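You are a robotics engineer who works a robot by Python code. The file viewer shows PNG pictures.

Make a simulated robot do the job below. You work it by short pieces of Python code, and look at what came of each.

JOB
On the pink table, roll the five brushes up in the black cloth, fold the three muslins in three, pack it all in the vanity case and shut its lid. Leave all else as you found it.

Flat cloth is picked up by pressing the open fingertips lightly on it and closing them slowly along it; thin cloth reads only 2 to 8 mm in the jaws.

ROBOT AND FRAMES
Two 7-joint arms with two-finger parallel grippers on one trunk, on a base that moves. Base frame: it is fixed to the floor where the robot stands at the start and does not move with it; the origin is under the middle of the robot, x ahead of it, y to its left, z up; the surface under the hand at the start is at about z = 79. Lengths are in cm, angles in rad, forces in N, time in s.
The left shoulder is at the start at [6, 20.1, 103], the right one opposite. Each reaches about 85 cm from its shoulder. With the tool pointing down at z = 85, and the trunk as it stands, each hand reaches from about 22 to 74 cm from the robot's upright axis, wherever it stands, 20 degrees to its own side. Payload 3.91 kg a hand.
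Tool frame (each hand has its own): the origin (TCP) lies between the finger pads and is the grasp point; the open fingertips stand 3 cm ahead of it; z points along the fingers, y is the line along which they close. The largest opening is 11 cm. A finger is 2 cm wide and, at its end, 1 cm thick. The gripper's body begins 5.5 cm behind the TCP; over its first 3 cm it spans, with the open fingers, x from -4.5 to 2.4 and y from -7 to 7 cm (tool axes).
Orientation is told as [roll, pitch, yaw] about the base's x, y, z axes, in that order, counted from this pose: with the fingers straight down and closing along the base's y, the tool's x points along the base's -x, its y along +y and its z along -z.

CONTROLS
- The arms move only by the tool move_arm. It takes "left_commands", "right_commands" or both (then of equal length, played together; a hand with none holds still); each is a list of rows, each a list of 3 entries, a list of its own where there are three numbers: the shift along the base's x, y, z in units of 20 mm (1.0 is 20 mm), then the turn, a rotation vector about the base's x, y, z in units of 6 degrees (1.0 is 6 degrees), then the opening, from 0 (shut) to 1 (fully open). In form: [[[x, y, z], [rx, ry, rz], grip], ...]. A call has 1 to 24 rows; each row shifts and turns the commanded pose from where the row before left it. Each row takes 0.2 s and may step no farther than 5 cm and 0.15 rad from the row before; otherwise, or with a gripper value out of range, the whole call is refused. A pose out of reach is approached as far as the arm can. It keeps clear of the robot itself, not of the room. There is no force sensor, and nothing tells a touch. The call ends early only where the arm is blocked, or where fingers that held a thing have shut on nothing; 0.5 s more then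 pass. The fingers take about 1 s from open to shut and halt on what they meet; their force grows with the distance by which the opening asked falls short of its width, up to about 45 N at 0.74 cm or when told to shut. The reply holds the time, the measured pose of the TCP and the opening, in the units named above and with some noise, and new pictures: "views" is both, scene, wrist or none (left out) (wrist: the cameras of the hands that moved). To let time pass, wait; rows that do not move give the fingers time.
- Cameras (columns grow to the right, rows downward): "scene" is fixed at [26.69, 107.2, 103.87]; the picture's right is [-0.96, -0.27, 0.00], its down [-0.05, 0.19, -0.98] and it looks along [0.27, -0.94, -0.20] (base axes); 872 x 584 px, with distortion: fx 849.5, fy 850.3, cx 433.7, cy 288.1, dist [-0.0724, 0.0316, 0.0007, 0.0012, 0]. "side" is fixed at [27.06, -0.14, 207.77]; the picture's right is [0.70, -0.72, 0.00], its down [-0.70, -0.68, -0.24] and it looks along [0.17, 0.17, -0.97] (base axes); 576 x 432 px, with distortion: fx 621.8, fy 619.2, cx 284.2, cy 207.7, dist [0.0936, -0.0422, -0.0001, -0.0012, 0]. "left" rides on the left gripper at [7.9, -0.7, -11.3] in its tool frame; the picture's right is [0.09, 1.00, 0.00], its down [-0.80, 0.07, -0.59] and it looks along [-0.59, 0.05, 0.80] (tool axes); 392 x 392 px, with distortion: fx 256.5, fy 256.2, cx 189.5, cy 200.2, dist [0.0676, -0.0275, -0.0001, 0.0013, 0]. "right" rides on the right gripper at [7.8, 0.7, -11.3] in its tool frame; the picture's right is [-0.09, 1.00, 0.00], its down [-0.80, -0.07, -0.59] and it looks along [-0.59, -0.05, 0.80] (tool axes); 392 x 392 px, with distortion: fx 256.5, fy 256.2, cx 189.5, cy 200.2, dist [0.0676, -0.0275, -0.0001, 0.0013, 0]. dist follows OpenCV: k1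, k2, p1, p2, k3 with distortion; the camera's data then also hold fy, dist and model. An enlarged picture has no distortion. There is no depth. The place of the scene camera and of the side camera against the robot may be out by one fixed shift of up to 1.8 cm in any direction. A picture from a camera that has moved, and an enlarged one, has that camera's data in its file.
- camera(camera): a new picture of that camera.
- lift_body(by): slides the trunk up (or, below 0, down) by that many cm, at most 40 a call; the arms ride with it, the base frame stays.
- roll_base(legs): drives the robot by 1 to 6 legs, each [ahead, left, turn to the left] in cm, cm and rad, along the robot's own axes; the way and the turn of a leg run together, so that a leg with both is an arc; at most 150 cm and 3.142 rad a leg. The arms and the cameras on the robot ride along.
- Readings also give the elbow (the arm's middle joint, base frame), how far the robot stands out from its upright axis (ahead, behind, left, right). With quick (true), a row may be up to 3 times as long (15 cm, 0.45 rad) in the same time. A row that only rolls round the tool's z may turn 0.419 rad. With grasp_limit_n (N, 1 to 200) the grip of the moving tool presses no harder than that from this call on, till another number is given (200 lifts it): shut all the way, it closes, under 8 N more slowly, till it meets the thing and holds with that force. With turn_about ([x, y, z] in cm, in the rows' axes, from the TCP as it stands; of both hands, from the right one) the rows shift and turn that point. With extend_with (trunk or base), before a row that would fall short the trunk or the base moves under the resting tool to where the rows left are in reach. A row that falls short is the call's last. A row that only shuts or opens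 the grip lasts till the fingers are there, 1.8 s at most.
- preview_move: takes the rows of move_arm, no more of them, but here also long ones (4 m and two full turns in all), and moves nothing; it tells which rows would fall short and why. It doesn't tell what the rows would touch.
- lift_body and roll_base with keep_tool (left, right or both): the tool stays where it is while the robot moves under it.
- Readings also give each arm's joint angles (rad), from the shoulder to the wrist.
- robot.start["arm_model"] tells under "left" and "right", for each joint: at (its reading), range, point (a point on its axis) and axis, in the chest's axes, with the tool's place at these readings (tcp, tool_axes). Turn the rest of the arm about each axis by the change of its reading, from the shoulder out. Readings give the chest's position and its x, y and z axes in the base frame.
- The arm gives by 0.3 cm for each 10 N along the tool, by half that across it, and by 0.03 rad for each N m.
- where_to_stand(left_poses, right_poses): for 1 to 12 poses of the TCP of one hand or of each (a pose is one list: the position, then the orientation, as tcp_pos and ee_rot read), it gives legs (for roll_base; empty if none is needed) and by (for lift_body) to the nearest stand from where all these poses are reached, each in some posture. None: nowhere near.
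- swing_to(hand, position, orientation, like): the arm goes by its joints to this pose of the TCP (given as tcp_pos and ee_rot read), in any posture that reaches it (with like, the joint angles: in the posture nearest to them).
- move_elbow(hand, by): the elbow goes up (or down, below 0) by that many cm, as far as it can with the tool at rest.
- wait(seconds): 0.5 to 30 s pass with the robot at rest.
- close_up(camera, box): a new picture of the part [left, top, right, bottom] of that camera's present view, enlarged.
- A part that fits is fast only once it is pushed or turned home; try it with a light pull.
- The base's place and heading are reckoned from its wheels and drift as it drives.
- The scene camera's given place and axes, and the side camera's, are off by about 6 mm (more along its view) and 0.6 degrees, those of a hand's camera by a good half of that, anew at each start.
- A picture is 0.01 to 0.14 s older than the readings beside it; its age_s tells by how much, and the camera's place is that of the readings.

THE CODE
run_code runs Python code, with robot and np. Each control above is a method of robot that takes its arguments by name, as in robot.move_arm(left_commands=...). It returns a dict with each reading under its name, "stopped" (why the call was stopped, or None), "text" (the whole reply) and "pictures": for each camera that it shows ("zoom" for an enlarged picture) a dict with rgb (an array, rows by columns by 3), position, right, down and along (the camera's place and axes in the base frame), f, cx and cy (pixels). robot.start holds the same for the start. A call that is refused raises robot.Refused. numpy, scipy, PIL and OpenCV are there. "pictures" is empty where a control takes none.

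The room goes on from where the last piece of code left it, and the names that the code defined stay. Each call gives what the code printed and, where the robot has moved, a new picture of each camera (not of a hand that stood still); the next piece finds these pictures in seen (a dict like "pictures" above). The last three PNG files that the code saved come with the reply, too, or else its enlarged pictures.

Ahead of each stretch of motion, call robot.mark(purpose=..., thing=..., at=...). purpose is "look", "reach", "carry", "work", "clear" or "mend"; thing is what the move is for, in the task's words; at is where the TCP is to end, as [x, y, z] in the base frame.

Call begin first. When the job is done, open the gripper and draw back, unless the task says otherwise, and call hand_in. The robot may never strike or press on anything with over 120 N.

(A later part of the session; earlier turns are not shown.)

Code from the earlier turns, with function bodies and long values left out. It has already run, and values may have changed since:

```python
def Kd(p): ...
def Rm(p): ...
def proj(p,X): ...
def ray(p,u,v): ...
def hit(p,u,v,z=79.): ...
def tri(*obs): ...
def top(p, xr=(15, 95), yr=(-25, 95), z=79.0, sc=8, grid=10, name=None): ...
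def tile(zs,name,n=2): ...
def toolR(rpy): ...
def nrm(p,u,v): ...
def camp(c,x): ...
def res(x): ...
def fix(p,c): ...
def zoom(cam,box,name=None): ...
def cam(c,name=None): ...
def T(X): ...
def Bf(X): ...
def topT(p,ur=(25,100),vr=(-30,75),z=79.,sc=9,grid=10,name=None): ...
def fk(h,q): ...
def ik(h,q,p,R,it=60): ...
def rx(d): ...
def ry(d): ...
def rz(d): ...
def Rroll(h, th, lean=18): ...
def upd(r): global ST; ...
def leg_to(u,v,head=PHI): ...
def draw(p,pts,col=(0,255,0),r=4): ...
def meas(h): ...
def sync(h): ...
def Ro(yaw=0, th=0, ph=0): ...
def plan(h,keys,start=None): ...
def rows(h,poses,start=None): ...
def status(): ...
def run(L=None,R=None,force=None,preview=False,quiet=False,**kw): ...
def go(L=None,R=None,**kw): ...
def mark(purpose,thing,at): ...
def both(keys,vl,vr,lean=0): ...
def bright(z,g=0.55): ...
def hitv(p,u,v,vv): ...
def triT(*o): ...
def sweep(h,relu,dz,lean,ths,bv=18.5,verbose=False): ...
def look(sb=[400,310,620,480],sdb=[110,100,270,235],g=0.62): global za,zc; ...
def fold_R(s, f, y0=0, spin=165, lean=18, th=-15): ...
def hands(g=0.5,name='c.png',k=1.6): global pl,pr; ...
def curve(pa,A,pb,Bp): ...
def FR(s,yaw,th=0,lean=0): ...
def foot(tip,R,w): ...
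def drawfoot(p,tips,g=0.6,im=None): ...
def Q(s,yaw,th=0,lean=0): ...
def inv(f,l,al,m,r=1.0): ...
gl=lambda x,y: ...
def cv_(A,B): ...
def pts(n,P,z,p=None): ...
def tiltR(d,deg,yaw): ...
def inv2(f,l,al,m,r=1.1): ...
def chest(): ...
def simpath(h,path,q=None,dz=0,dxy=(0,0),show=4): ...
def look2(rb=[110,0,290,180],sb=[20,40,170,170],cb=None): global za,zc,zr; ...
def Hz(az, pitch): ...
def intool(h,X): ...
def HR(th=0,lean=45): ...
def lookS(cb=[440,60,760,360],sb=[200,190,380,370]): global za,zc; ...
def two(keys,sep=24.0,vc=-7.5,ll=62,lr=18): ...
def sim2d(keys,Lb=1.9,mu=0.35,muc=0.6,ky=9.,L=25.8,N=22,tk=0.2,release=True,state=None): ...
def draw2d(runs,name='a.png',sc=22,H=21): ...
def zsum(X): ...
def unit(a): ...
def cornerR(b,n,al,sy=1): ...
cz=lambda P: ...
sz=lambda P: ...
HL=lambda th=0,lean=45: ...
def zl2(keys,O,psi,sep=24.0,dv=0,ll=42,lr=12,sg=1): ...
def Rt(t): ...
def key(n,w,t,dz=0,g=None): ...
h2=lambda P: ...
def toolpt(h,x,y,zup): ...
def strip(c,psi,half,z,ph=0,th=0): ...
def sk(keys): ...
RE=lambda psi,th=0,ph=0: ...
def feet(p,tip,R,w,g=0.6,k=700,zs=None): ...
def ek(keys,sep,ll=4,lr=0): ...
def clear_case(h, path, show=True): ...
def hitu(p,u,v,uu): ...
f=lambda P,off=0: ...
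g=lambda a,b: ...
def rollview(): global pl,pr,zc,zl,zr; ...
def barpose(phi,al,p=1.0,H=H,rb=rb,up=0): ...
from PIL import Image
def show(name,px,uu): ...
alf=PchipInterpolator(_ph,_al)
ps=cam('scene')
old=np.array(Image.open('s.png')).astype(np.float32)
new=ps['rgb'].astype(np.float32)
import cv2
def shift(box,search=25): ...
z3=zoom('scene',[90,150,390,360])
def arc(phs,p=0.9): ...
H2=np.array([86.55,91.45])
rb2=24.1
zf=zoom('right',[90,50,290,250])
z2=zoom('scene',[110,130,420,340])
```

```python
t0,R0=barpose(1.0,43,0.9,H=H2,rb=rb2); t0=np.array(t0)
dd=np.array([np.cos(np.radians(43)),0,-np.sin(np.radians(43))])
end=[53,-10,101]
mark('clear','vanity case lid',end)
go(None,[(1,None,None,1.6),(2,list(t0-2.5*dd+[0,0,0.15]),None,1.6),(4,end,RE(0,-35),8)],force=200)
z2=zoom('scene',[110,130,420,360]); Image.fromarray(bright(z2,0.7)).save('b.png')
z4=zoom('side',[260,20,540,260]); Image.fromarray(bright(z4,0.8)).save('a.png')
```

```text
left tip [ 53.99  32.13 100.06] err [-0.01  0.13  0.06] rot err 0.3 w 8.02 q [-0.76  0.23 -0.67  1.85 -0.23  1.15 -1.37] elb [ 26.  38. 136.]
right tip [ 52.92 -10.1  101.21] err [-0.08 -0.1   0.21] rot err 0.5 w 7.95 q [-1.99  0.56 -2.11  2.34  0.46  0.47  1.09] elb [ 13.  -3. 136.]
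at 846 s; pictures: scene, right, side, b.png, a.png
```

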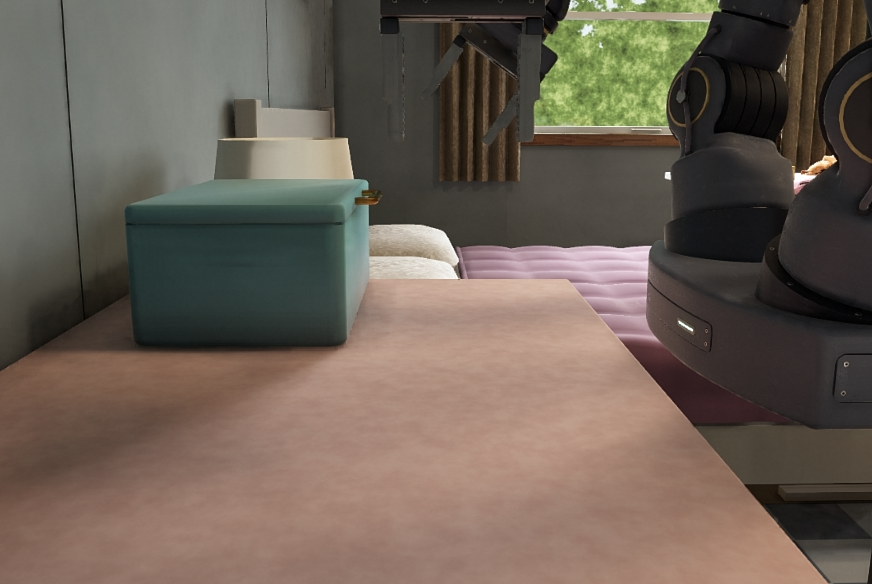

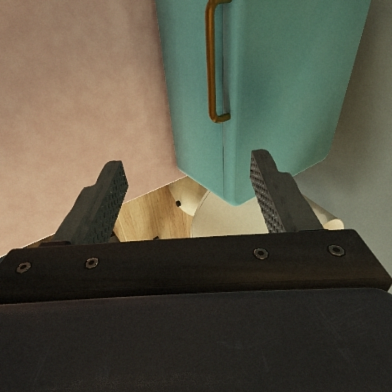

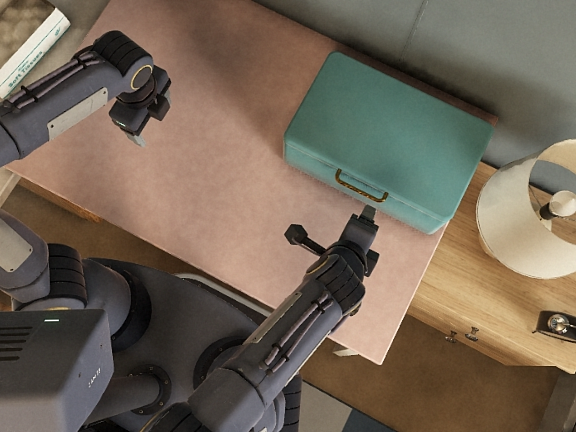

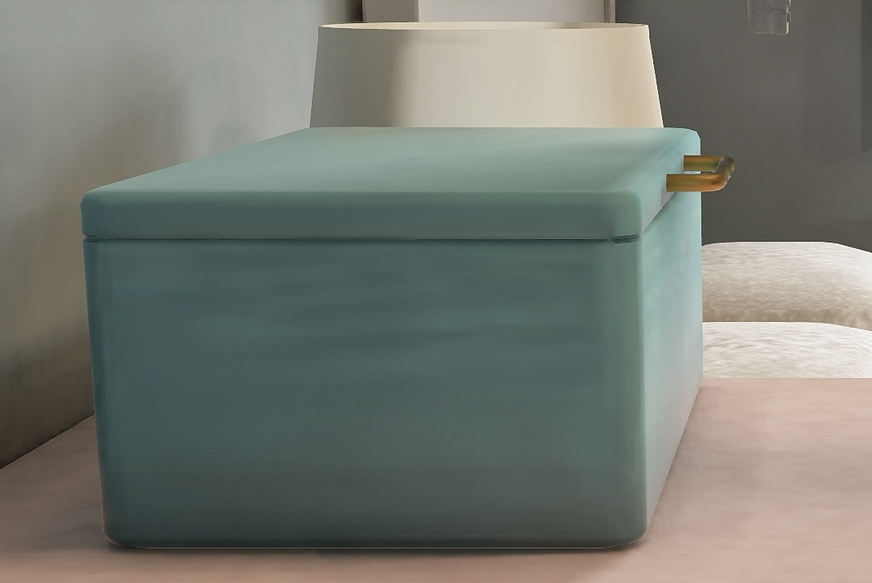

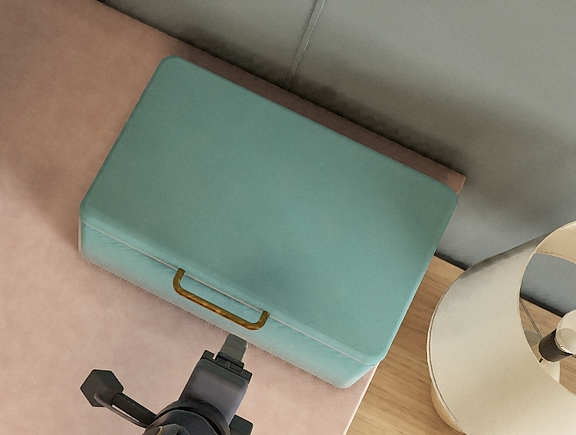

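```python
robot.wait(seconds=2)
z2=zoom('scene',[115,180,395,250]); Image.fromarray(bright(z2,0.7)).save('b.png')
sd=cam('side'); sc=cam('scene')
st=robot.start['pictures']
Image.fromarray(np.hstack([st['side']['rgb'],sd['rgb']])).save('a.png')
Image.fromarray(np.vstack([st['scene']['rgb'],sc['rgb']])).save('c.png')
```

```text
at 848 s; pictures: scene, side, b.png, a.png, c.png
```

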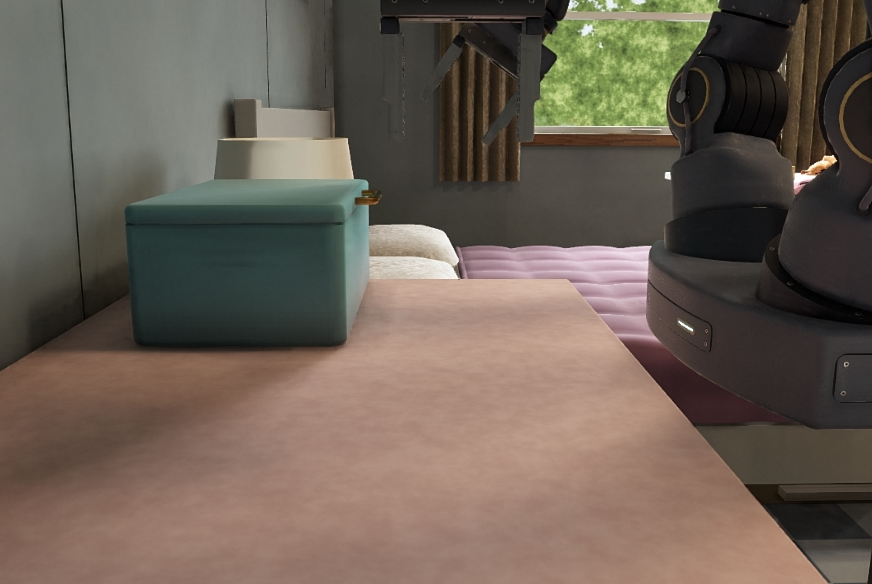

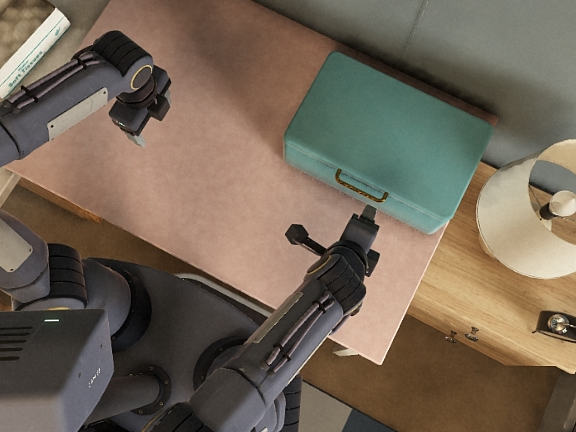

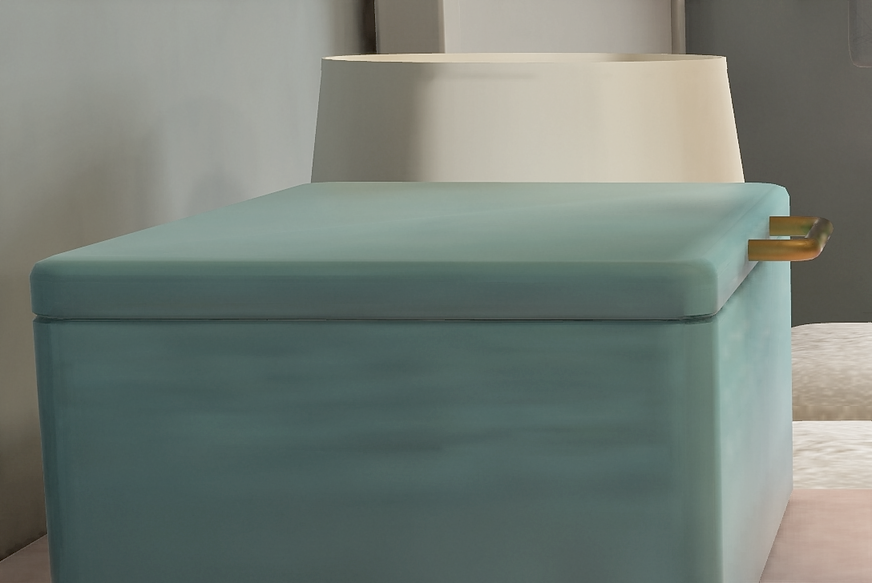

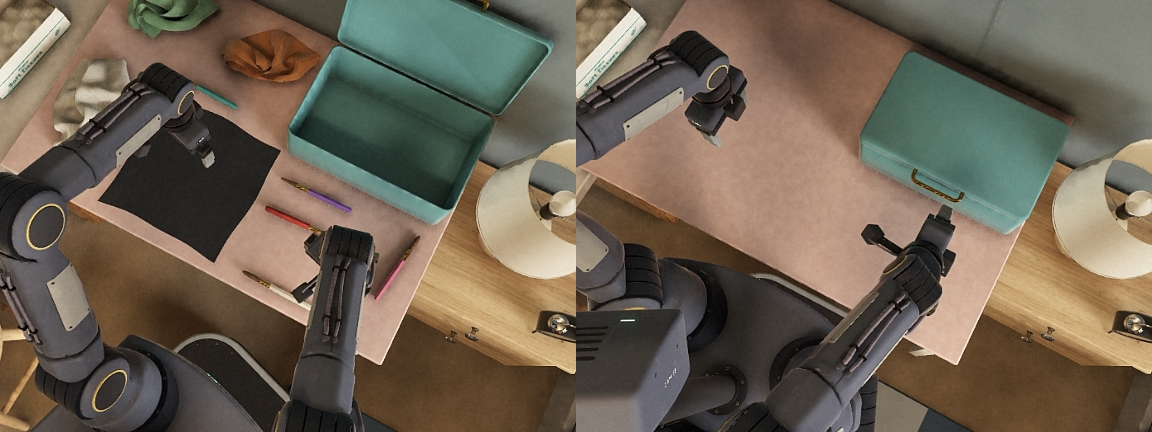

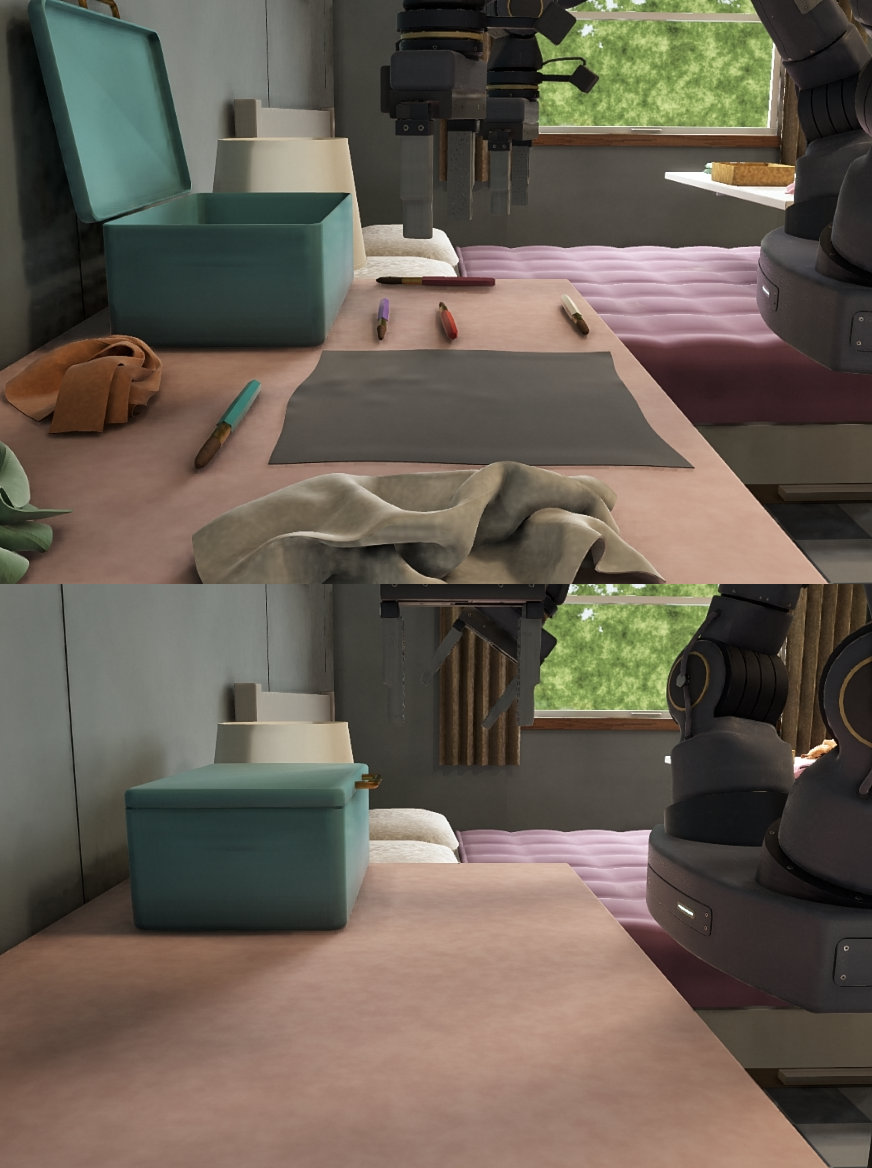

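Request:
hand_in()

```text
Handed in.
```

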